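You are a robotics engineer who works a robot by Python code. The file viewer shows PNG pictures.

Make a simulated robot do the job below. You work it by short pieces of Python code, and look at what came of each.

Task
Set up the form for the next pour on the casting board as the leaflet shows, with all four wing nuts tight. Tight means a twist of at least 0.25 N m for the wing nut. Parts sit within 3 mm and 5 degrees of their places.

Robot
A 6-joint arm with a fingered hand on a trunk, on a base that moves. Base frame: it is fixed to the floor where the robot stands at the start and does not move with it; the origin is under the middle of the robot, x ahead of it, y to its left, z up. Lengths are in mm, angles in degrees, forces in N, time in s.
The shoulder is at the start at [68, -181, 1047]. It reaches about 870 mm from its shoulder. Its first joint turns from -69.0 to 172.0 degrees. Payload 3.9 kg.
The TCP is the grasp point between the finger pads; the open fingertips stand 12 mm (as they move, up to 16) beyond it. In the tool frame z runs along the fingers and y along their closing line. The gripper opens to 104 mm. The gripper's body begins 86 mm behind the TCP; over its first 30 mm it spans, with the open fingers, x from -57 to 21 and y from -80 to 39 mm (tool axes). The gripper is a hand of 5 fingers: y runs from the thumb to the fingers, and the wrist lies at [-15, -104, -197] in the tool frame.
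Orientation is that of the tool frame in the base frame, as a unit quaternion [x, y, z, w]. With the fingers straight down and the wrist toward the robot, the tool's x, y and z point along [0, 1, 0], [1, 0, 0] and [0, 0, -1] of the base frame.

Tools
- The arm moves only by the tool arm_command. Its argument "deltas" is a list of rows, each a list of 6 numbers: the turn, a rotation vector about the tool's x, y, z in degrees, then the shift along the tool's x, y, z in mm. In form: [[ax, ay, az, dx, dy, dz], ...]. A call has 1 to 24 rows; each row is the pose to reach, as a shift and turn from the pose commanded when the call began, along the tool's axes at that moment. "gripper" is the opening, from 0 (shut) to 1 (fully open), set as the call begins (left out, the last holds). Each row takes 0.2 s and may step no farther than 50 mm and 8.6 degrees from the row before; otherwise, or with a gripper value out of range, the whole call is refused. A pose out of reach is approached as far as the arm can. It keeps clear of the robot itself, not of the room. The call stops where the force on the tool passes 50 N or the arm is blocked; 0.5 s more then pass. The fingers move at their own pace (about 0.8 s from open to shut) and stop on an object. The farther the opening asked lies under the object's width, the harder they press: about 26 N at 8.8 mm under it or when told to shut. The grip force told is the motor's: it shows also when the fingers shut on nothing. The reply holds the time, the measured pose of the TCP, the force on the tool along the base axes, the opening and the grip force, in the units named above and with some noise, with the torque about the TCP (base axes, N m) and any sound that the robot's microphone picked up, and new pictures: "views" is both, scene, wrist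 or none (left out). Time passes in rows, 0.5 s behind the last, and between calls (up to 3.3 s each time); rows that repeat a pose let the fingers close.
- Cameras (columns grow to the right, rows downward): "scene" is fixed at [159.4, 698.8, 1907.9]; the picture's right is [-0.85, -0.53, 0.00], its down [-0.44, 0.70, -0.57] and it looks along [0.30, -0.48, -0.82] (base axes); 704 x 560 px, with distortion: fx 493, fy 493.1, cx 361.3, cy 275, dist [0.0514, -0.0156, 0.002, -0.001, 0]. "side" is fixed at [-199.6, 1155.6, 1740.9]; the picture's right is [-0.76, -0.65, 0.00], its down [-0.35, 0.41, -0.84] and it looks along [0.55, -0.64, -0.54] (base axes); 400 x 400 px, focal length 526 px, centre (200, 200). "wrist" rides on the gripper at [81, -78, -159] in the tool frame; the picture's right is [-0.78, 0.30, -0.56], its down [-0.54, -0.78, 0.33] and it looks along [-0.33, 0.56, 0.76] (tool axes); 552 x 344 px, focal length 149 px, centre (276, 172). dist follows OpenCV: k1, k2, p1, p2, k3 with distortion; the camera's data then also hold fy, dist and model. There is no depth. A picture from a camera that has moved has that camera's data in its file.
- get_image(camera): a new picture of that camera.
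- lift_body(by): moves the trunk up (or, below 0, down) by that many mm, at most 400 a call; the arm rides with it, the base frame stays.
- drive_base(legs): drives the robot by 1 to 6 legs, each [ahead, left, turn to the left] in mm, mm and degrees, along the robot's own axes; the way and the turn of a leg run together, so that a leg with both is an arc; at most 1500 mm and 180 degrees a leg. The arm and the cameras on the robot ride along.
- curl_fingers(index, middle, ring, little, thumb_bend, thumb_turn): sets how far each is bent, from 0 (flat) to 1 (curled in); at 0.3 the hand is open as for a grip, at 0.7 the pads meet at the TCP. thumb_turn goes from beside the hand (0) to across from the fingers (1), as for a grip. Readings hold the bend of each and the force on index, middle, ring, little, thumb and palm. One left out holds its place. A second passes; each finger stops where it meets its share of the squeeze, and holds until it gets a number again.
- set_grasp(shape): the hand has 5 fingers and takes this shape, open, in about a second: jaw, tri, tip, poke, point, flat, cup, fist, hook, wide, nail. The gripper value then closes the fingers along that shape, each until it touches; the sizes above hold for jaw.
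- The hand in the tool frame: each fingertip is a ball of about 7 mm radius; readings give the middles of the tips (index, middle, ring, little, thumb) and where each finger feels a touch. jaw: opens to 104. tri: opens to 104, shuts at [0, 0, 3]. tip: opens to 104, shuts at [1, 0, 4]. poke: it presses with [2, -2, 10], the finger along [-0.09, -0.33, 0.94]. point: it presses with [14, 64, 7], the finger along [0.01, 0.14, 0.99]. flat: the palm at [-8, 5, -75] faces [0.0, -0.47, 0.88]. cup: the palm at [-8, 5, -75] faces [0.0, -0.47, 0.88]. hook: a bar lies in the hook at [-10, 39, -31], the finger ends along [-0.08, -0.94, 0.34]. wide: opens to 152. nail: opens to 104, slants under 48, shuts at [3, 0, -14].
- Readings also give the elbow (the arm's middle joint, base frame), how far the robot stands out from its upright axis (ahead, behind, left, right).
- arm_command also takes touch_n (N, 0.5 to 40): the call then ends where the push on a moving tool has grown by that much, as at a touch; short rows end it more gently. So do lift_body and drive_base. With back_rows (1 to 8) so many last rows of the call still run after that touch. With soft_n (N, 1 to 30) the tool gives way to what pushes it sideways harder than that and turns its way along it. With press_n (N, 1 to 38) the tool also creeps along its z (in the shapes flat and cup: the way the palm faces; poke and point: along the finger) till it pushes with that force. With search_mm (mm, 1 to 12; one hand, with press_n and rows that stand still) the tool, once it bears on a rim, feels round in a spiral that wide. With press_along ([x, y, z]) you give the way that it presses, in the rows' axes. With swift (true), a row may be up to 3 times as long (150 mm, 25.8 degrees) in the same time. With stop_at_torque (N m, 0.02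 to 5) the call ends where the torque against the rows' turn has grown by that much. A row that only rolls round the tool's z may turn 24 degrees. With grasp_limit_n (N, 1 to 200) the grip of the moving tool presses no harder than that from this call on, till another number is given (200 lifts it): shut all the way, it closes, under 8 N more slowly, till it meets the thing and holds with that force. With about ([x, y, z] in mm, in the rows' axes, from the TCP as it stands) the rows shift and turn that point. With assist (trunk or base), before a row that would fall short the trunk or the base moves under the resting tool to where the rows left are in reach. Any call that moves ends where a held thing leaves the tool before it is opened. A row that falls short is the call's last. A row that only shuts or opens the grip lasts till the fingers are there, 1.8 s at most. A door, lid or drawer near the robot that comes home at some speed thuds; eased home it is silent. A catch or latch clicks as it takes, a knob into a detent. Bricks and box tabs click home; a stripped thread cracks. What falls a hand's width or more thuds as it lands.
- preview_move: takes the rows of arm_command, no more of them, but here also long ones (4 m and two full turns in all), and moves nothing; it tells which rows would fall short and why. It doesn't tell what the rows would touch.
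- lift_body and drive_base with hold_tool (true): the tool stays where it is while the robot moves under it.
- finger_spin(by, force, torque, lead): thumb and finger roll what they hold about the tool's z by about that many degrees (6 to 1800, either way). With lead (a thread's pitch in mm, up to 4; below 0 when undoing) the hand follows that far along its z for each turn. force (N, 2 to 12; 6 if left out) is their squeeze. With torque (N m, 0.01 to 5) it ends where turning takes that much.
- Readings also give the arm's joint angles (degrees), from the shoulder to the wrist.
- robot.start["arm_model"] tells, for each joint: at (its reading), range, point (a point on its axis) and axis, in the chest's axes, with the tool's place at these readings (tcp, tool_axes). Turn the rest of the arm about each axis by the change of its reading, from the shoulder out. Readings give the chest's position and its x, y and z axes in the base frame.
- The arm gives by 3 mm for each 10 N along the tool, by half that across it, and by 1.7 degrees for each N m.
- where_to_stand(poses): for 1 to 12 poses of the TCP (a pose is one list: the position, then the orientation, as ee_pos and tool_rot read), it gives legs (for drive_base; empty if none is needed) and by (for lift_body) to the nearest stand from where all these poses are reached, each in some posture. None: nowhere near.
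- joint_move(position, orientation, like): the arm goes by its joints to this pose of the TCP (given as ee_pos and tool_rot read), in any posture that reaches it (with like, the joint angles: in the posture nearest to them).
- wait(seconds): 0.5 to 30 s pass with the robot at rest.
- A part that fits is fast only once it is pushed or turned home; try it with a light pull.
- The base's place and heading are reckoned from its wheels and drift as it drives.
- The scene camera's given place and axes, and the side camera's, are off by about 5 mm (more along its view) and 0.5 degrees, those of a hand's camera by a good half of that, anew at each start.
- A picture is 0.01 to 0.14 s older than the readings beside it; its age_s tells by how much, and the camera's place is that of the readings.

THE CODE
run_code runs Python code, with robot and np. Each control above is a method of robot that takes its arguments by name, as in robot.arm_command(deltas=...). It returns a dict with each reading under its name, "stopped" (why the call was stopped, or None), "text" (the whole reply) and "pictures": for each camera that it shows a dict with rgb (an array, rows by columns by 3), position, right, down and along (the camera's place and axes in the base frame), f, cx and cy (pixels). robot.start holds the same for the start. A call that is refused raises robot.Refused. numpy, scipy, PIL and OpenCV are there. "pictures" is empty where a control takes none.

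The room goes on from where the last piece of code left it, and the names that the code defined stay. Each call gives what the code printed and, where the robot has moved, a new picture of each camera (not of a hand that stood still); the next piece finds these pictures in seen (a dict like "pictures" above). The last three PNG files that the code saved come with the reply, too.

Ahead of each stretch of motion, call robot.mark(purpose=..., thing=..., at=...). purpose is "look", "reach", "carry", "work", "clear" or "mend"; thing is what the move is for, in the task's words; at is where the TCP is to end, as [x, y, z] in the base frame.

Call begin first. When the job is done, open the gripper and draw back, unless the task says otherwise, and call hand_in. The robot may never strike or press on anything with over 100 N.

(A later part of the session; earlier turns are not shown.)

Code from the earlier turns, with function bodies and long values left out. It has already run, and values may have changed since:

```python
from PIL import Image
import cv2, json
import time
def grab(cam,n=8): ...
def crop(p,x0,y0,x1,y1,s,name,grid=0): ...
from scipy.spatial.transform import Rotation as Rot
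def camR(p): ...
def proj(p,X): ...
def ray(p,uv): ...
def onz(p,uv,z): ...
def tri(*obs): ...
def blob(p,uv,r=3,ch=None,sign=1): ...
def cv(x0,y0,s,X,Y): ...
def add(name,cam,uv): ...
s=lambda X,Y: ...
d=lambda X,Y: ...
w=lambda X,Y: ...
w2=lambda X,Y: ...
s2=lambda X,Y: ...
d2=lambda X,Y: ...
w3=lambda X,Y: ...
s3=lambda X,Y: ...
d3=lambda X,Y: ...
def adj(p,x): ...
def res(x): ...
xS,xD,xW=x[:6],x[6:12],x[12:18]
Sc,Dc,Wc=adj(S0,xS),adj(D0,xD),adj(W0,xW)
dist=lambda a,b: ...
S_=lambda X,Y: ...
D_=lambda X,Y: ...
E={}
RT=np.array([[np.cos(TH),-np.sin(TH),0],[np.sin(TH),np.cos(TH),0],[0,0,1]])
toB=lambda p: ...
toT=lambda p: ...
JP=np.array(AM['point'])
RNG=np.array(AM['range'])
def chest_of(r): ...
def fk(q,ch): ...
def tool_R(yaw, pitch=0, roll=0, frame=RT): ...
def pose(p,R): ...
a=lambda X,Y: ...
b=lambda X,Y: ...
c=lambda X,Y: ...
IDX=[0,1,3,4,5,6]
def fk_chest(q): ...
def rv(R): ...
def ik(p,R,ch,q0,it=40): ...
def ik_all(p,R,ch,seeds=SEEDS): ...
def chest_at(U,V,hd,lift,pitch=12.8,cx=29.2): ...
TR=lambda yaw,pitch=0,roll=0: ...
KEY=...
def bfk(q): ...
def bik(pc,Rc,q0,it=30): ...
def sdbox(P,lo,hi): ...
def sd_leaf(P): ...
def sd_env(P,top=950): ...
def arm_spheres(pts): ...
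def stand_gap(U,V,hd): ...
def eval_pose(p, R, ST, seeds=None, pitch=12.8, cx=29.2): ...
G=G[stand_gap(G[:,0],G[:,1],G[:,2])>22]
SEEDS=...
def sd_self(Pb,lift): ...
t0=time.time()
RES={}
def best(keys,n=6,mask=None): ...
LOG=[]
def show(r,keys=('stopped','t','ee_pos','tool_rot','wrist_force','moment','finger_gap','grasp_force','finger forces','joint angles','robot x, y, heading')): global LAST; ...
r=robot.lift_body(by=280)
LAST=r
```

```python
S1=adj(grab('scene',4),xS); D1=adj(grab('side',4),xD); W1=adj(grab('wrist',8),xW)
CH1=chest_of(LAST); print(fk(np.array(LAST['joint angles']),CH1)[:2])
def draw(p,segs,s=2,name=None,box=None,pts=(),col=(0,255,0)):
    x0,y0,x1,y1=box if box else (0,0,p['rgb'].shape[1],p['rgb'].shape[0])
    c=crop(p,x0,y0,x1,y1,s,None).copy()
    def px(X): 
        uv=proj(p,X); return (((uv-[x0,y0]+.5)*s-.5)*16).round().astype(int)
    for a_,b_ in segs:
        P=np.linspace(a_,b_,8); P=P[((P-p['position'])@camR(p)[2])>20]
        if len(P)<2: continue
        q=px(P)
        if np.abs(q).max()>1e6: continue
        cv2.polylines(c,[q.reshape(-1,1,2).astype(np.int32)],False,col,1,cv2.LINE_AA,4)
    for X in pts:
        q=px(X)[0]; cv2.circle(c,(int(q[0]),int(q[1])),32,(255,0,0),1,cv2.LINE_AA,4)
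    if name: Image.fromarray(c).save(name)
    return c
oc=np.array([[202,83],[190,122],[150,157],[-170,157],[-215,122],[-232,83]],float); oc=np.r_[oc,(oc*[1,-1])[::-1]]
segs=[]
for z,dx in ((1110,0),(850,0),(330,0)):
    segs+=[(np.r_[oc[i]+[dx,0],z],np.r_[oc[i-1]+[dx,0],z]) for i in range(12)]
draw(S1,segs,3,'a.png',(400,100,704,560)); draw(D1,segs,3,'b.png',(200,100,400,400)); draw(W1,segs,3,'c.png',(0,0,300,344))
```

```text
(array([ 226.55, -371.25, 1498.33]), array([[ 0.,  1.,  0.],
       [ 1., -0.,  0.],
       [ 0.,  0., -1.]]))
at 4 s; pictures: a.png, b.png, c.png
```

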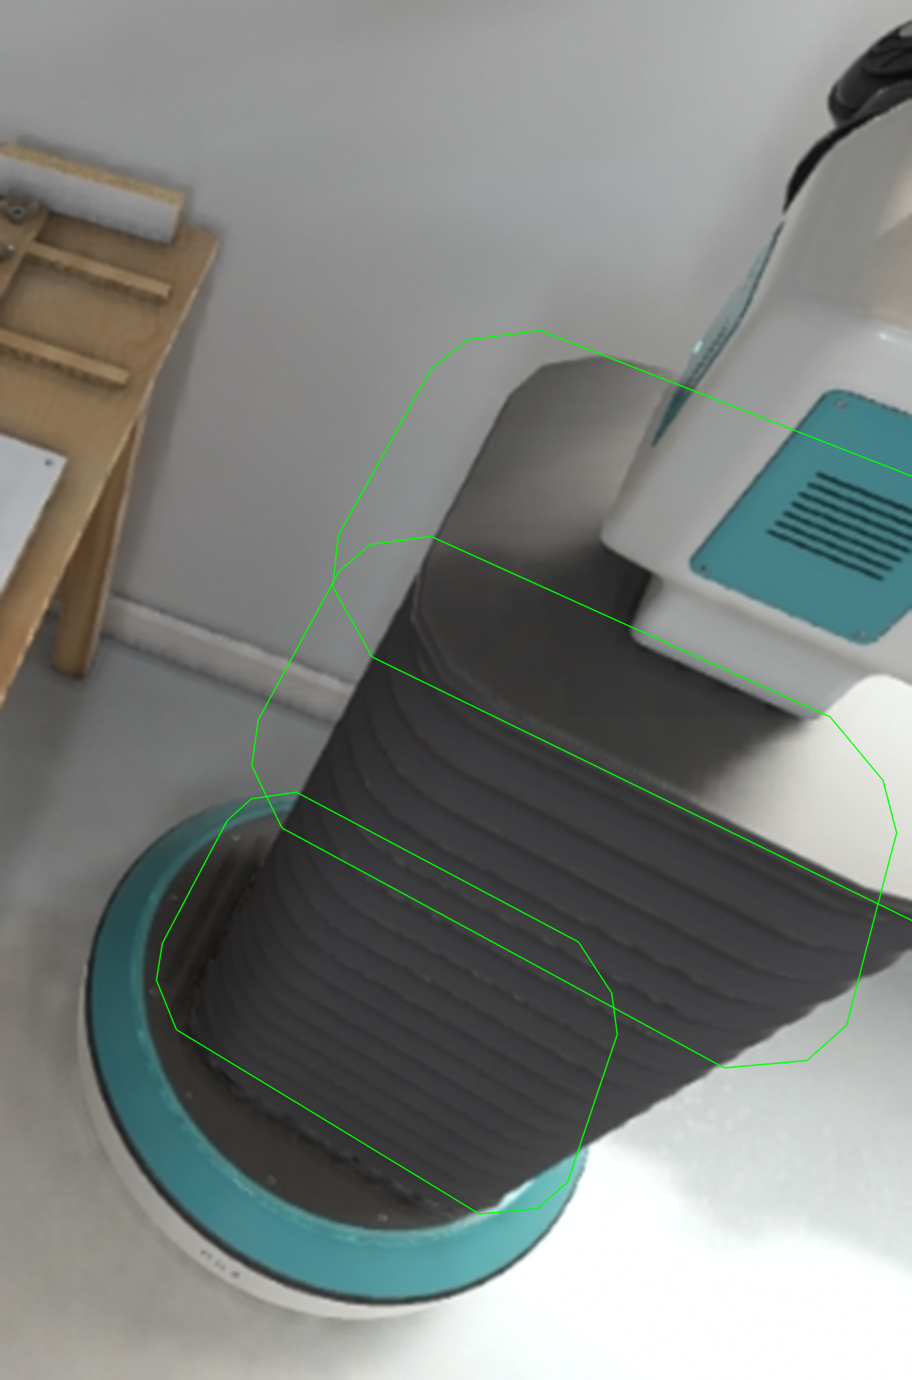

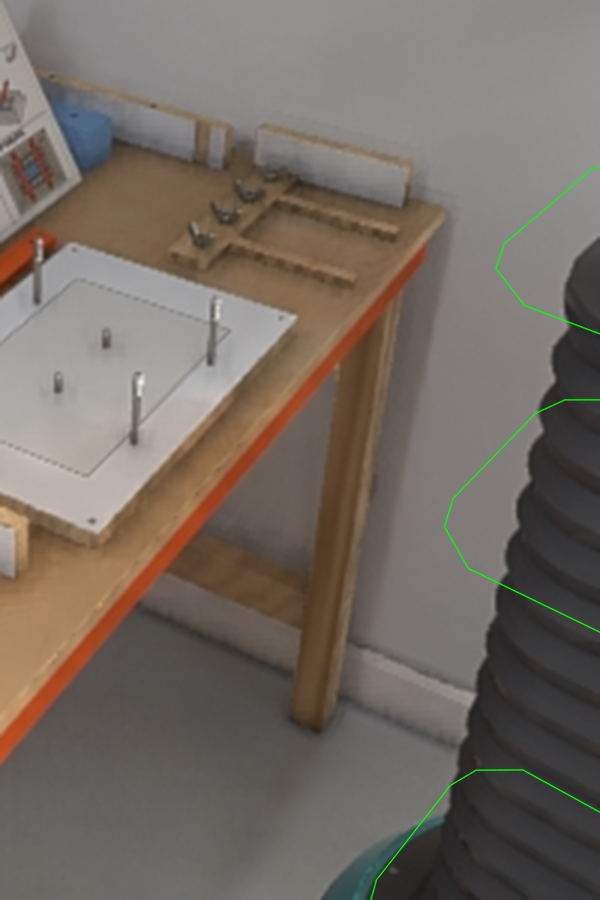

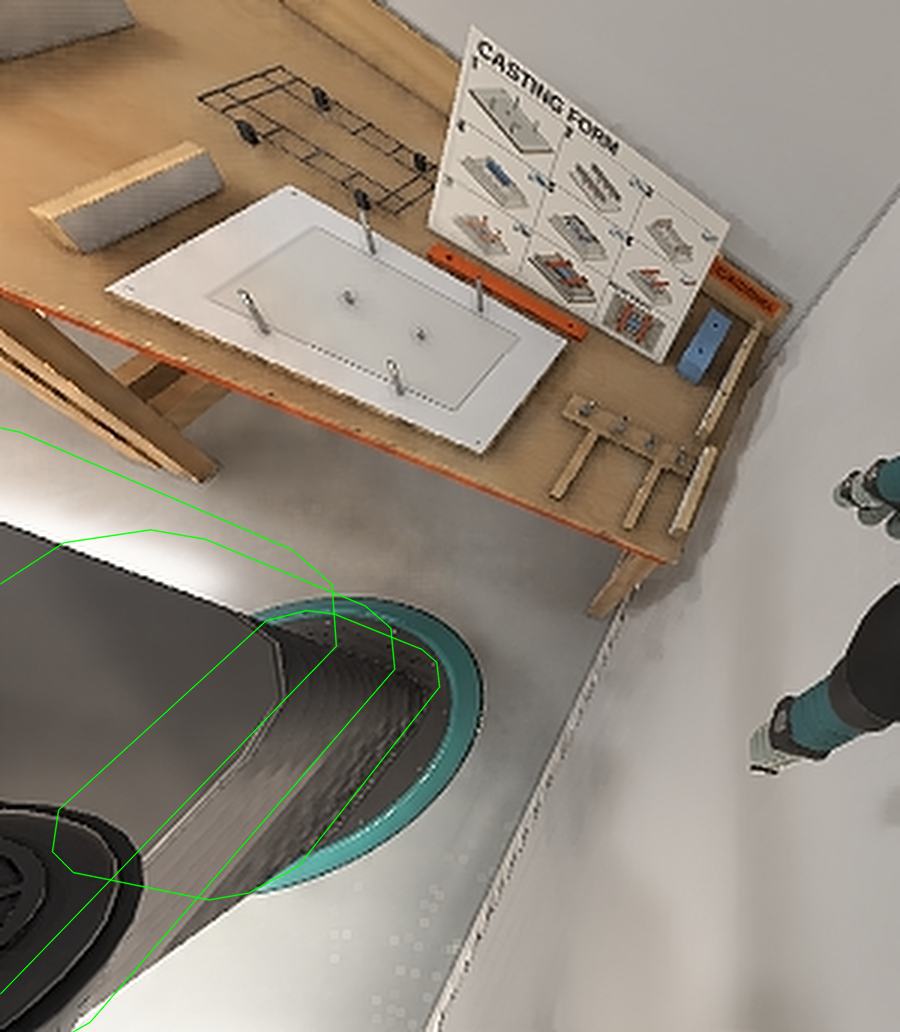

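```python
from scipy.spatial.transform import Slerp
def trunk(lift):  # pitch, chest x, chest z, skirt front
    t=np.clip(1-lift/280.,0,2); return 12.8*t, -33+60*t, 1055+lift*283.3/280, 147+55*t
def sd_self(Pb,lift):
    pt,cx,cz,sf=trunk(lift)
    sk=sdbox(Pb,[sf-434+45,-110,0],[sf-45,110,829+lift-45])-45
    Q=(Pb-[cx,0,cz])@Rot.from_euler('y',pt,degrees=True).as_matrix()
    chest=sdbox(Q,[-90,-110,-230],[110,110,85]); head=sdbox(Q,[-60,-80,85],[150,80,350])
    return np.minimum.reduce([sk,chest,head])
def stand_gap(U,V,hd,lift=280):
    sf=trunk(lift)[3]
    c=np.array([[202,83],[190,122],[150,155],[-170,155],[-215,122],[-232,83]],float)+[sf-202,0]; c=np.r_[c,c*[1,-1]]
    h=np.radians(np.asarray(hd,float)); g=402-(U+ (np.cos(h)[...,None]*c[:,0]-np.sin(h)[...,None]*c[:,1]).max(-1))
    legs=np.minimum(np.hypot(434-U,529-V),np.hypot(434-U,-390-V))-305
    return np.minimum.reduce([g,legs,V+487-310])
def interp(wps,step=30,astep=10):
    out=[(np.array(wps[0][0],float),wps[0][1])]
    for (p0,R0),(p1,R1) in zip(wps[:-1],wps[1:]):
        p0=np.array(p0,float);p1=np.array(p1,float); r=rv(R1@R0.T); n=int(max(1,np.ceil(np.linalg.norm(p1-p0)/step),np.ceil(np.degrees(np.linalg.norm(r))/astep)))
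        for i in range(1,n+1): out.append((p0+(p1-p0)*i/n,Rot.from_rotvec(r*i/n).as_matrix()@R0))
    return out
def score_q(q,ST,lift,top=950):
    pt,cx,cz,sf=trunk(lift); Rp=Rot.from_euler('y',pt,degrees=True).as_matrix(); cb=np.array([cx,0,cz])
    Rb=Rot.from_euler('z',ST[:,2:3],degrees=True).as_matrix(); B=np.c_[ST[:,:2],np.zeros(len(ST))]
    ptb=bfk(q)[2]@Rp.T+cb; C,rad=arm_spheres(ptb)
    selfd=(sd_self(C,lift)-rad)[:,1:].min(1)
    Cw=np.einsum('nij,nkj->nki',Rb,C)+B[:,None]; envd=(sd_env(Cw,top)-rad)[:,:-1].min(1)
    mar=np.minimum(q-RNG[:,0],RNG[:,1]-q)[:,IDX]; mar[:,2]=np.minimum(mar[:,2],q[:,3]-15)
    return np.stack([mar.min(1),selfd/2,envd/2,np.abs(q[:,5])-8],1)
def eval_path(wps,ST,lift=280,seeds=None,cap=25):
    seeds=SEEDS if seeds is None else seeds
    path=interp(wps,50,15); N=len(ST); pt,cx,cz,sf=trunk(lift); Rp=Rot.from_euler('y',pt,degrees=True).as_matrix(); cb=np.array([cx,0,cz])
    S=np.repeat(ST,len(seeds),0); q=np.tile(np.array(seeds),(N,1)); sc=np.full(len(S),float(cap)); q0=q.copy()
    Rb=Rot.from_euler('z',S[:,2:3],degrees=True).as_matrix(); B=np.c_[S[:,:2],np.zeros(len(S))]
    loc=lambda p,i: (np.einsum('nji,nj->ni',Rb[i],p-B[i])-cb)@Rp
    al=np.arange(len(S))
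    for p,R in wps:
        al=al[np.linalg.norm(loc(np.array(p,float)+R@[-15,-104,-197.],al)-JP[1],axis=1)<645]
    for k,(p,R) in enumerate(path):
        if len(al)==0: break
        qq,e=bik(loc(p,al),Rp.T@Rb[al].transpose(0,2,1)@R,q[al])
        s_=score_q(qq,S[al],lift).min(1); s_[e>1]=-99
        if k>0: s_[np.abs(qq-q[al]).max(1)>40]=-99
        q[al]=qq; sc[al]=np.minimum(sc[al],s_)
        if k==0: q0[al]=qq
        al=al[sc[al]>-10]
    out=np.full(len(S),-99.); out[al]=sc[al]
    return out.reshape(N,-1),q0.reshape(N,-1,7),q.reshape(N,-1,7)
G=np.array([(U,V,h) for U in range(-100,241,25) for V in range(-150,451,30) for h in range(-20,101,10)],float)
G=G[stand_gap(*G.T)>25]; print(len(G))
PR={}
def run(name,wps,n=5,lift=280,G_=None):
    G_=G if G_ is None else G_
    PR[name]=o=eval_path([(p,(TR(*y) if isinstance(y,tuple) else TR(y))) for p,y in wps],G_,lift); sc=o[0].max(1); print(name,int((sc>5).sum()),int((sc>15).sum()))
    for i in np.argsort(-sc)[:n]:
        if sc[i]<-5: break
        j=o[0][i].argmax(); print('   ',G_[i],sc[i].round(0),o[1][i,j,IDX].round(0),o[2][i,j,IDX].round(0))
t0=time.time()
run('wL',[((658,558,1000),90),((658,558,888),90)])
run('near',[((473,90,1000),0),((473,90,906),0)])
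run('wL-near',[((658,558,888),90),((658,558,1000),90),((473,90,1000),0),((473,90,906),0)])
run('wR-far',[((839,-397,888),-90),((839,-397,990),-90),((650,-300,1000),-90),((672,90,1000),0),((672,90,906),0)])
run('eR',[((538,-421,888),-90),((538,-421,980),-90),((572,-59,980),-90),((572,-59,906),-90)])
run('eL',[((567,347,888),90),((567,347,980),90),((572,238,980),90),((572,238,906),90)])
print(time.time()-t0)
```

```text
3265
wL 482 430
    [ 75. 210.  70.] 25.0 [ 25.  39.  86.  52. -77. -21.] [ 23.  32.  71.  49. -65. -33.]
    [100.  30. 100.] 25.0 [  2.  69.  77.  71. -51.  -3.] [ 13.  52.  60.  63. -48. -19.]
    [ 50. 450.  60.] 25.0 [-13.  75.  78. -70.  50. 123.] [ -2.  55.  64. -86.  55. 112.]
    [ 50. 450.  50.] 25.0 [ 16.  47.  96.  69. -79. -34.] [ 15.  37.  82.  62. -72. -47.]
    [ 50. 450.  40.] 25.0 [  34.   34.   65. -119.   85.  118.] [  31.   29.   49. -119.   73.  104.]
near 273 128
    [-75. 300.  20.] 25.0 [  4.  35. 116.  18. -84.  32.] [ -0.  26. 105.  10. -70.  28.]
    [-25. 450.  10.] 25.0 [ -9.  61. 114.  39. -62.  35.] [ -6.  42. 102.  30. -58.  22.]
    [-25. 420.   0.] 25.0 [ 16.  23. 108.  22. -85.   7.] [ 11.  19.  97.  18. -70.   2.]
    [-25. 420.  10.] 25.0 [ -4.  51. 116.  34. -71.  32.] [ -4.  37. 105.  25. -63.  21.]
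    [-25. 390.  10.] 25.0 [  0.  41. 118.  28. -78.  28.] [ -2.  30. 106.  19. -67.  20.]
wL-near 0 0
wR-far 0 0
eR 22 0
    [-25. 120.  10.] 10.0 [ 43.  29.  28. -16. -69.  86.] [ 44.  -5.  42. -40. -95. 104.]
    [-25.  90.  10.] 10.0 [ 38.  27.  38. -16. -75.  87.] [ 45.  -8.  38. -41. -95. 107.]
    [-25.  60.  10.] 10.0 [ 35.  25.  45. -17. -80.  88.] [ 47. -11.  34. -42. -94. 110.]
    [ 25. 150.   0.] 9.0 [ 44.  23.  31. -20. -68.  81.] [ 37. -13.  51. -47. -94.  97.]
    [-25.  30.  10.] 9.0 [ 34.  22.  49. -19. -83.  89.] [ 51. -13.  27. -42. -94. 114.]
eL 742 527
    [25.  0. 60.] 25.0 [ 29.  16.  71.  36. -71. -37.] [ 11.  32.  94.  50. -71. -29.]
    [  0. 420.  30.] 25.0 [ 16.  33.  85.  65. -84. -61.] [  9.  50.  82.  84. -79. -69.]
    [ 25. -90.  80.] 25.0 [ 22.  33.  71.  45. -61. -23.] [ -7.  55.  95.  60. -49.  -8.]
    [-75. 330.  50.] 25.0 [ 13.  49.  50. -92.  68.  97.] [ -2.  61.  49. -71.  67.  87.]
    [-75. 330.  40.] 25.0 [ 27.  33.  67.  62. -80. -63.] [ 19.  48.  68.  79. -79. -68.]
4.9800310134887695
at 4 s; pictures: none, as the robot has not moved
```

```python
SEEDS=[np.array(s,float) for s in [(10,30,0,90,0,-70,40),(20,40,0,70,60,-70,-40),(20,40,0,50,0,-70,90),(-30,80,0,60,70,-60,110)]]
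run('wL',[((658,558,1000),90),((658,558,888),90)],0)
run('near',[((473,90,1000),0),((473,90,906),0)],0)
run('wR',[((700,-380,1010),-90),((839,-397,970),-90),((839,-397,888),-90)],5)
run('far',[((672,90,1000),0),((672,90,906),0)],0)
run('eRk',[((538,-421,980),-90),((538,-421,888),-90)],3)
run('eRp',[((572,-59,980),-90),((572,-59,906),-90)],3)
run('eLk',[((567,347,980),90),((567,347,888),90)],0)
run('eLp',[((572,238,980),90),((572,238,906),90)],0)
def dp(seq,start,thr=14,fix=250,G_=None):
    G_=G if G_ is None else G_
    prev=np.array([start],float); cost=np.zeros(1); back=[]; sets=[]
    for k in seq:
        sc=PR[k][0].max(1); t=min(thr,sc.max()-3); ii=np.where(sc>=t)[0]; cur=G_[ii]
        d=np.hypot(cur[:,None,0]-prev[None,:,0],cur[:,None,1]-prev[None,:,1])+5*np.abs(cur[:,None,2]-prev[None,:,2])
        d=d+fix*(d>1)+cost[None]; back.append(d.argmin(1)); cost=d.min(1)+6*(25-sc[ii]); prev=cur; sets.append(ii)
    i=cost.argmin(); out=[]
    for k,b_,ii in zip(seq[::-1],back[::-1],sets[::-1]):
        g=ii[i]; j=PR[k][0][g].argmax(); out.append((k,G_[g],PR[k][0][g].max().round(0),PR[k][1][g,j,IDX].round(0),PR[k][2][g,j,IDX].round(0))); i=b_[i]
    for o in out[::-1]: print(*o)
    print('cost',cost.min())
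dp(['wL','near','wR','far','eRk','eRp','eLk','eLp'],(0,0,-7))
dp(['wL','near','wR','far','eLk','eLp','eRk','eRp'],(0,0,-7))
dp(['wR','far','wL','near','eLk','eLp','eRk','eRp'],(0,0,-7))
```

```text
wL 439 385
near 238 124
wR 0 0
far 772 586
eRk 375 208
    [200. 270.   0.] 25.0 [ -1.  62.  81.  25. -81.  87.] [  6.  48.  65.  11. -71.  82.]
    [175. 300.   0.] 25.0 [ 16.  54.  65.  16. -78.  74.] [ 21.  44.  47.   6. -64.  73.]
    [-100.    0.   40.] 25.0 [-30.  85.  80.  58. -81. 130.] [  0.  55.  60.  23. -86. 112.]
eRp 273 93
    [-75. 450.  40.] 25.0 [-20.  77.  62.  51. -77. 112.] [  7.  59.  41.  24. -74.  99.]
    [-75. 420.  40.] 25.0 [-22.  79.  68.  53. -80. 117.] [  3.  59.  50.  26. -79. 104.]
    [-75. 390.  40.] 25.0 [-19.  77.  72.  49. -85. 120.] [  1.  58.  56.  25. -84. 108.]
eLk 800 604
eLp 809 579
wL [ 75. 270.  40.] 24.0 [ 48.   1.  63.  29. -86. -46.] [ 48.   1.  43.  31. -68. -56.]
near [-50. 180.  30.] 20.0 [  2.  20. 124.  -0. -95.  35.] [ -4.  15. 112.  -5. -77.  35.]
wR [-50. 150.  30.] -99.0 [ 10.  30.  90.   0. -70.  40.] [ 10.  30.  90.   0. -70.  40.]
far [-50. 150.  30.] 25.0 [ 36.  18.  74.   0. -77.  24.] [ 33.  16.  61.  -2. -61.  26.]
eRk [-50. 150.  30.] 23.0 [ -4.  69.  62.  36. -82. 101.] [ 15.  53.  38.  15. -70.  92.]
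eRp [-50. 300.  40.] 16.0 [-19.  76.  90.  49. -96. 133.] [ -4.  55.  76.  24. -97. 120.]
eLk [-50. 300.  40.] 25.0 [ 25.  35.  87.  63. -88. -46.] [ 24.  30.  74.  59. -80. -58.]
eLp [-50. 300.  40.] 25.0 [ 13.  55.  88.  84. -78. -52.] [ 13.  47.  79.  77. -76. -61.]
cost 2794.551725688226
wL [ 75. 270.  40.] 24.0 [ 48.   1.  63.  29. -86. -46.] [ 48.   1.  43.  31. -68. -56.]
near [-50. 180.  30.] 20.0 [  2.  20. 124.  -0. -95.  35.] [ -4.  15. 112.  -5. -77.  35.]
wR [-50. 180.  30.] -99.0 [ 10.  30.  90.   0. -70.  40.] [ 10.  30.  90.   0. -70.  40.]
far [-50. 180.  30.] 25.0 [ 34.  22.  76.   5. -77.  23.] [ 31.  19.  63.   2. -61.  25.]
eLk [-50. 180.  30.] 25.0 [ 48.   3.  60.  35. -89. -57.] [ 50.   3.  41.  36. -74. -67.]
eLp [-50. 150.  30.] 21.0 [ 42.  13.  70.  43. -94. -57.] [ 41.  11.  58.  43. -84. -65.]
eRk [-50. 150.  30.] 23.0 [ -4.  69.  62.  36. -82. 101.] [ 15.  53.  38.  15. -70.  92.]
eRp [-50. 150.  10.] 15.0 [  49.   -2.   45.  -38. -100.   96.] [ 50.  -2.  30. -37. -89. 105.]
cost 2724.4914005717533
wR [ 75. 420.  20.] -99.0 [ 10.  30.  90.   0. -70.  40.] [ 10.  30.  90.   0. -70.  40.]
far [ 75. 420.  20.] 25.0 [ -1.  58. 101.  39. -63.  33.] [  1.  44.  89.  30. -56.  24.]
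wL [ 75. 420.  20.] 16.0 [ 47.  -7.  66.  29. -96. -58.] [ 46.  -6.  47.  30. -78. -69.]
near [-50. 270.  20.] 23.0 [  3.  26. 121.  11. -89.  30.] [ -2.  20. 109.   5. -73.  27.]
eLk [-50. 270.  20.] 22.0 [ 49.   1.  59.  36. -93. -64.] [ 51.   1.  38.  37. -78. -75.]
eLp [-25. 150.  20.] 20.0 [ 45.  -1.  66.  34. -95. -62.] [ 45.  -1.  54.  34. -85. -69.]
eRk [-25. 150.  20.] 23.0 [ 21.  52.  59.  10. -88.  87.] [ 27.  43.  38.   1. -71.  87.]
eRp [-50. 150.  10.] 15.0 [  49.   -2.   45.  -38. -100.   96.] [ 50.  -2.  30. -37. -89. 105.]
cost 2886.334164689765
at 4 s; pictures: none, as the robot has not moved
```

```python
for pt in (15,25,35):
    run('wR%d'%pt,[((760,-390,1000),(-90,pt)),((839,-397,970),(-90,pt)),((839,-397,888),(-90,pt))],3)
    run('far%d'%pt,[((672,90,1000),(0,pt)),((672,90,906),(0,pt))],0)
    run('wRfar%d'%pt,[((839,-397,888),(-90,pt)),((839,-397,970),(-90,pt)),((650,-300,1000),(-90,pt)),((672,90,1000),(0,pt)),((672,90,906),(0,pt))],3)
    run('eR%d'%pt,[((538,-421,888),(-90,pt)),((538,-421,980),(-90,pt)),((572,-59,980),(-90,pt)),((572,-59,906),(-90,pt))],3)
dp(['wL','near','wR25','far25','eLk','eLp','eRk','eRp'],(0,0,-7))
dp(['wL','near','wR25','far25','eRk','eRp','eLk','eLp'],(0,0,-7))
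```

```text
wR15 57 14
    [150.  30.  30.] 24.0 [-15.  71.  94.  32. -89. 134.] [ 27.  39.  41.  -5. -69. 108.]
    [200.  90.  20.] 23.0 [ -2.  58.  92.  19. -92. 117.] [ 29.  35.  43.  -8. -66. 102.]
    [225.   0.   0.] 20.0 [ 29.   8.  82. -29. -95.  85.] [ 44.   6.  35. -34. -66. 102.]
far15 757 600
wRfar15 0 0
eR15 67 10
    [-100.   90.   20.] 20.0 [ 31.  37.  38.  -7. -62. 100.] [ 43.   2.  40. -38. -84. 118.]
    [-100.   60.   20.] 19.0 [ 28.  35.  45.  -8. -67. 102.] [ 46.  -1.  36. -40. -84. 121.]
    [-50. 150.  10.] 17.0 [ 38.  32.  32. -12. -56.  93.] [ 36.  -3.  53. -42. -84. 109.]
wR25 86 50
    [200.  90.  20.] 25.0 [-18.  68.  99.  22. -79. 137.] [ 19.  37.  54.  -7. -61. 112.]
    [200.  60.  20.] 25.0 [-10.  60. 101.  15. -87. 131.] [ 18.  34.  58. -10. -65. 114.]
    [200.  60.  10.] 25.0 [ 15.  33.  90.  -8. -88. 104.] [ 33.  22.  44. -22. -59. 108.]
far25 754 597
wRfar25 0 0
    [ 75. -60.  40.] -4.0 [ 27.  40.  35.  -9. -62. 123.] [ 13.   6.  90.  -3. -61.  50.]
eR25 55 25
    [-100.  120.   20.] 24.0 [ 23.  40.  43.  -4. -53. 108.] [ 34.   5.  53. -39. -79. 121.]
    [-100.   90.   20.] 23.0 [ 20.  39.  50.  -5. -58. 111.] [ 35.   2.  50. -42. -80. 123.]
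    [-75. 180.  20.] 22.0 [ 21.  45.  37.   2. -46. 104.] [ 25.  11.  65. -33. -81. 117.]
wR35 107 57
    [225. 120.   0.] 21.0 [ 17.  28.  86. -10. -72. 102.] [ 36.  18.  37. -28. -42. 111.]
    [150. -30.  10.] 21.0 [ 21.  17.  85. -26. -81. 108.] [ 38.  13.  36. -38. -51. 125.]
    [200.  30.   0.] 21.0 [ 21.  14.  87. -24. -76. 100.] [ 36.  10.  40. -38. -48. 117.]
far35 743 579
wRfar35 2 0
    [ 50. -90.  40.] 7.0 [ 30.  37.  30. -20. -54. 136.] [ 17.   7.  83.   5. -51.  52.]
    [ 50. -60.  40.] 6.0 [ 30.  39.  27. -18. -50. 135.] [ 13.  11.  87.   9. -51.  52.]
    [  50. -120.   40.] 1.0 [ 30.  34.  32. -22. -57. 137.] [ 20.   4.  79.   2. -50.  52.]
eR35 38 10
    [-50. 210.  20.] 20.0 [  5.  50.  45.   5. -36. 120.] [ 14.  14.  78. -33. -76. 125.]
    [ 50. 300.  10.] 19.0 [ 10.  50.  39.  14. -27. 103.] [  1.  16.  93. -29. -73. 118.]
    [150. 330.   0.] 18.0 [  5.  50.  50.  18. -27.  97.] [ -7.  12. 104. -30. -69. 111.]
wL [ 75. 270.  40.] 24.0 [ 48.   1.  63.  29. -86. -46.] [ 48.   1.  43.  31. -68. -56.]
near [-25. 180.  30.] 16.0 [ -1.  18. 128.  -2. -96.  35.] [ -8.  13. 116.  -7. -77.  35.]
wR25 [125.  30.  30.] 24.0 [-15.  68.  93.  24. -82. 140.] [ 26.  39.  39.  -9. -59. 117.]
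far25 [-25. 150.  30.] 25.0 [ 23.  31.  88.  31. -67.  37.] [ 21.  26.  75.  30. -54.  30.]
eLk [-25. 150.  30.] 22.0 [ 46.  -1.  64.  31. -89. -54.] [ 46.  -1.  47.  32. -75. -63.]
eLp [-50. 150.  30.] 21.0 [ 42.  13.  70.  43. -94. -57.] [ 41.  11.  58.  43. -84. -65.]
eRk [-50. 150.  30.] 23.0 [ -4.  69.  62.  36. -82. 101.] [ 15.  53.  38.  15. -70.  92.]
eRp [-50. 150.  10.] 15.0 [  49.   -2.   45.  -38. -100.   96.] [ 50.  -2.  30. -37. -89. 105.]
cost 2907.544066643438
wL [ 75. 270.  40.] 24.0 [ 48.   1.  63.  29. -86. -46.] [ 48.   1.  43.  31. -68. -56.]
near [  0. 240.  20.] 15.0 [ -0.  15. 129.   1. -94.  25.] [ -7.  11. 117.  -3. -76.  25.]
wR25 [175. 120.  20.] 18.0 [ -7.  62.  89.  18. -77. 125.] [ 32.  37.  33. -11. -51. 108.]
far25 [ 50. 240.  20.] 25.0 [ 15.  33. 100.  38. -69.  34.] [ 12.  27.  88.  35. -58.  26.]
eRk [ 50. 240.  20.] 25.0 [-16.  75.  68.  43. -72. 100.] [  8.  55.  46.  19. -66.  88.]
eRp [  0. 420.  30.] 24.0 [-19.  76.  86.  45. -88. 122.] [ -3.  56.  72.  22. -88. 110.]
eLk [  0. 420.  30.] 25.0 [ 17.  41.  97.  72. -89. -50.] [ 16.  33.  85.  65. -84. -61.]
eLp [  0. 420.  30.] 25.0 [  8.  60.  91.  92. -79. -60.] [  9.  50.  82.  84. -79. -69.]
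cost 2679.066828221062
at 4 s; pictures: none, as the robot has not moved
```

```python
def rectify(p,O,ex,ey,w,h,s,name=None):
    uu,vv=np.meshgrid(np.arange(int(w*s))/s,np.arange(int(h*s))/s)
    X=O+uu[...,None]*ex+vv[...,None]*ey; uv=proj(p,X.reshape(-1,3)).reshape(*uu.shape,2).astype(np.float32)
    im=cv2.remap(p['rgb'],uv[...,0],uv[...,1],cv2.INTER_CUBIC)
    if name: Image.fromarray(im).save(name)
    return im
O=E['lfTL'][0]; ex=E['lfTR'][0]-O; wl=np.linalg.norm(ex); ex/=wl; ey=E['lfBL'][0]-O; hl=np.linalg.norm(ey); ey/=hl
im=rectify(Sc,O,ex,ey,wl,hl,3.2); g=cv2.GaussianBlur(im,(0,0),5); Image.fromarray(cv2.addWeighted(im,2.0,g,-1.0,0)).save('a.png')
im=rectify(Dc,O,ex,ey,wl,hl,3.2); g=cv2.GaussianBlur(im,(0,0),5); Image.fromarray(cv2.addWeighted(im,2.0,g,-1.0,0)).save('b.png')
```

```text
at 4 s; pictures: a.png, b.png
```

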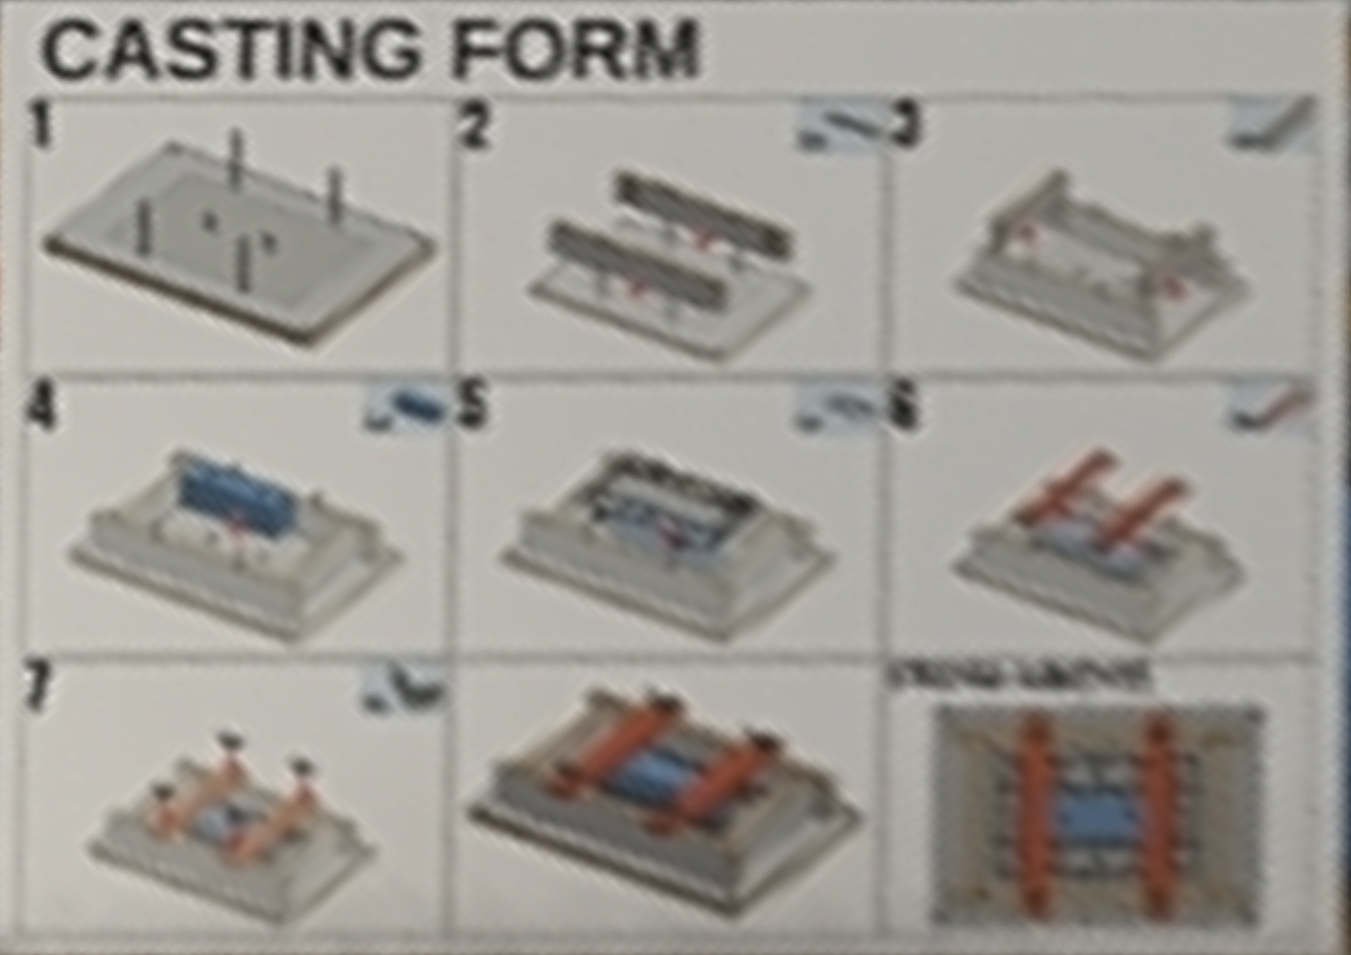

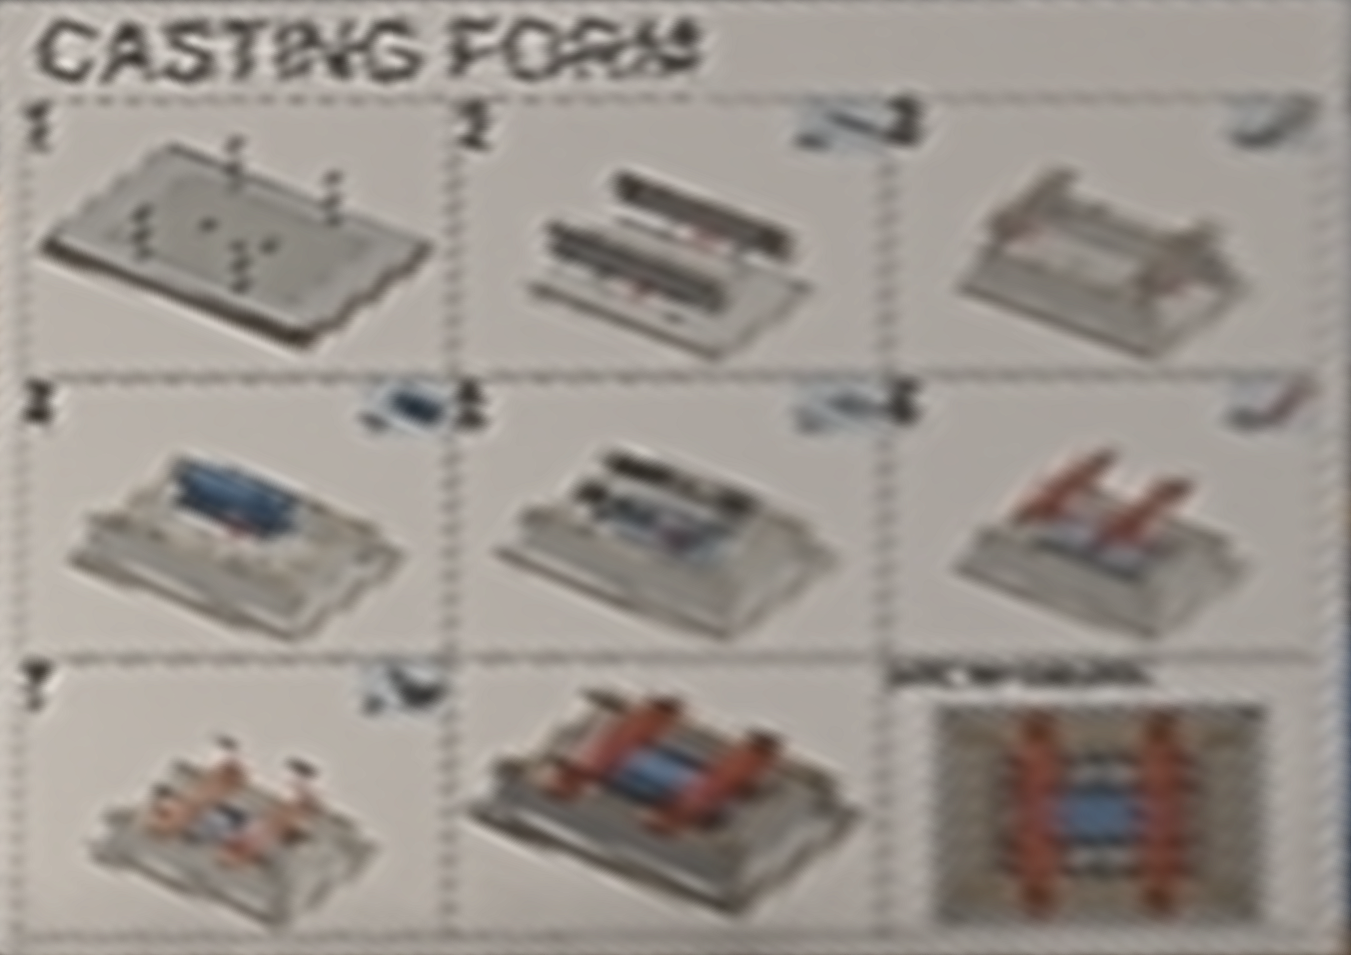

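```python
Rz=lambda a: Rot.from_euler('z',a,degrees=True).as_matrix()
ODO=dict(R=RT.T.copy(),t=np.zeros(3))   # readings' frame -> bench frame
def o2w(p,R=None):
    P=ODO['R']@np.array(p,float)+ODO['t']; return P if R is None else (P,ODO['R']@R)
def w2o(p,R=None):
    P=ODO['R'].T@(np.array(p,float)-ODO['t']); return P if R is None else (P,ODO['R'].T@R)
def tcp_o(r=None):
    r=r or LAST; return np.array(r['ee_pos']),Rot.from_quat(r['tool_rot']).as_matrix()
def tcp(r=None): return o2w(*tcp_o(r))
def base_w(r=None):
    r=r or LAST; x_,y_,h=r['robot x, y, heading']; P=o2w([x_,y_,0]); return np.array([P[0],P[1],h+np.degrees(np.arctan2(ODO['R'][1,0],ODO['R'][0,0]))])
def chest_w(r=None): return o2w(*chest_of(r or LAST))
def ypr(R):
    M=np.array([[0,1,0],[1,0,0],[0,0,-1.]]).T
    a=Rot.from_matrix(M.T@R).as_euler('ZYX',degrees=True); return np.array([-a[0],a[1],a[2]])
def leg_to(tgt,cur=None):
    cur=base_w() if cur is None else np.array(cur,float); th=np.radians(tgt[2]-cur[2]); d_=Rz(-cur[2])[:2,:2]@(np.array(tgt[:2],float)-cur[:2])
    if abs(th)>1e-4:
        Vm=np.array([[np.sin(th),-(1-np.cos(th))],[1-np.cos(th),np.sin(th)]])/th; d_=np.linalg.solve(Vm,d_)
    return [float(d_[0]),float(d_[1]),float(np.degrees(th))]
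def st(r,extra=()):
    global LAST
    LAST=r; LOG.append(r); p,R=tcp(r)
    print('stop:',r['stopped'],'| t',r['t'],'| tcp',p.round(1),'ypr',ypr(R).round(2),'| F',r['wrist_force'],'M',r['moment'],'| gap',r['finger_gap'],'grip',r['grasp_force'],r['finger forces'],'| q',r['joint angles'],'| base',base_w(r).round(1))
    known={'stopped','text','t','ee_pos','tool_rot','wrist_force','moment','finger_gap','grasp_force','shape','bend','finger forces','fingertips','joint angles','elbow','trunk travel left (down, up)','robot x, y, heading','stands out','chest position','chest axes','pictures'}
    for k in r:
        if k not in known or k in extra: print('   ',k,':',r[k])
    return r
print(base_w(),leg_to((75,290,40)),stand_gap(np.array([75.]),np.array([290.]),np.array([40.])))
r=st(robot.drive_base(legs=[leg_to((75,290,40))]))
print(r['text'])
```

```text
[ 1.96 -0.45 -7.05] [156.7797446056619, 265.19733967452044, 47.05] [126.28]
stop: None | t 7.3 | tcp [ 491.8  147.2 1497. ] ypr [40.76 -0.07 -0.15] | F [-0.1, -0.6, -0.5] M [0.0, 0.0, -0.01] | gap 103.7 grip 0.0 [0.0, 0.0, 0.0, 0.0, 0.0, 0.1] | q [45.2, 140.0, 0.0, 115.9, 139.2, -78.2, 16.6] | base [ 69.6 284.1  41.1]
t: 7.3
ee_pos: [469.7, 207.3, 1497.0]
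tool_rot: [0.359, 0.933, 0.001, 0.001]
wrist_force: [-0.1, -0.6, -0.5]
moment: [0.0, 0.0, -0.01]
finger_gap: 103.7
grasp_force: 0.0
shape: jaw
bend: [0.3, 0.3, 0.3, 0.3, 0.3, 0.97]
finger forces: [0.0, 0.0, 0.0, 0.0, 0.0, 0.1]
fingertips: [[6.3, 58.2, 3.0], [-10.7, 58.9, 4.4], [-28.8, 59.0, -0.5], [-43.6, 57.4, -19.6], [0.6, -58.9, 2.1]]
joint angles: [45.2, 140.0, 0.0, 115.9, 139.2, -78.2, 16.6]
elbow: [229.1, -84.3, 1538.6]
trunk travel left (down, up): [-442.0, 15.0]
robot x, y, heading: [33.7, 290.6, 48.2]
stands out: [303.0, 307.0, 287.0, 475.0]
chest position: [20.2, 264.8, 1339.3]
chest axes: [[0.6715, 0.741, 0.0], [-0.741, 0.6715, 0.0032], [0.0024, -0.0022, 1.0]]
at 7 s; pictures: scene, wrist, side
```

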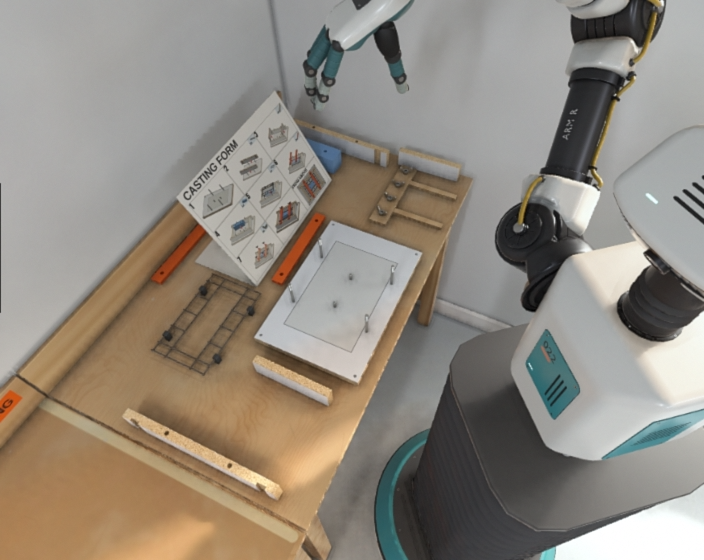

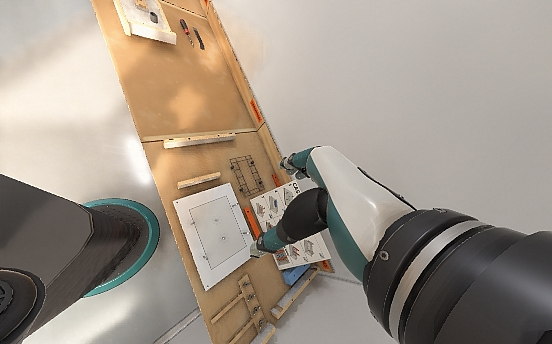

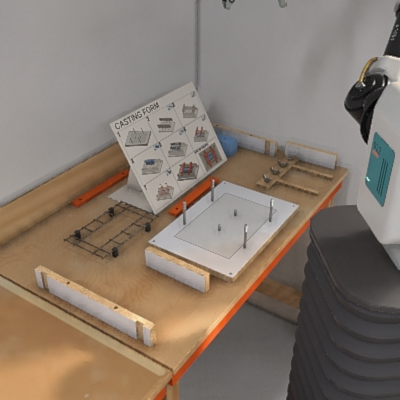

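```python
ps=[robot.get_image(camera='wrist')['pictures']['wrist'] for i in range(4)]
for p in ps: print(p['position'],p['right']*1e3,p['along']*1e3)
p=seen['wrist']; print(p['position'],p['right']*1e3)
for r,p in ((robot.start,robot.start['pictures']['wrist']),(LAST,ps[0]),(LOG[0] if False else LAST,seen['wrist'])):
    P,R=tcp_o(r); print(R.T@(p['position']-P), (camR(p)@R).round(4).tolist())
W2=grab('wrist',10)
crop(W2,140,100,350,344,5,'a.png',10)
crop(W2,100,0,280,130,6,'b.png',10)
```

```text
[ 356.8  203.3 1656.5] [ 772.3 -302.   558.8] [ 623.   188.1 -759.3]
[ 356.8  203.3 1656.5] [ 772.3 -302.   558.8] [ 623.   188.1 -759.3]
[ 356.8  203.3 1656.5] [ 772.3 -302.   558.8] [ 623.   188.1 -759.3]
[ 356.8  203.3 1656.5] [ 772.3 -302.   558.8] [ 623.   188.1 -759.3]
[ 356.8  203.3 1656.5] [ 772.3 -302.   558.8]
[  81.78  -77.78 -159.13] [[-0.777, 0.2959, -0.5556], [-0.5339, -0.7775, 0.3324], [-0.3336, 0.5549, 0.7621]]
[  80.92  -78.23 -159.8 ] [[-0.7762, 0.295, -0.5572], [-0.5339, -0.7776, 0.3321], [-0.3353, 0.5553, 0.7611]]
[  80.92  -78.23 -159.8 ] [[-0.7762, 0.295, -0.5572], [-0.5339, -0.7776, 0.3321], [-0.3353, 0.5553, 0.7611]]
at 7 s; pictures: a.png, b.png
```

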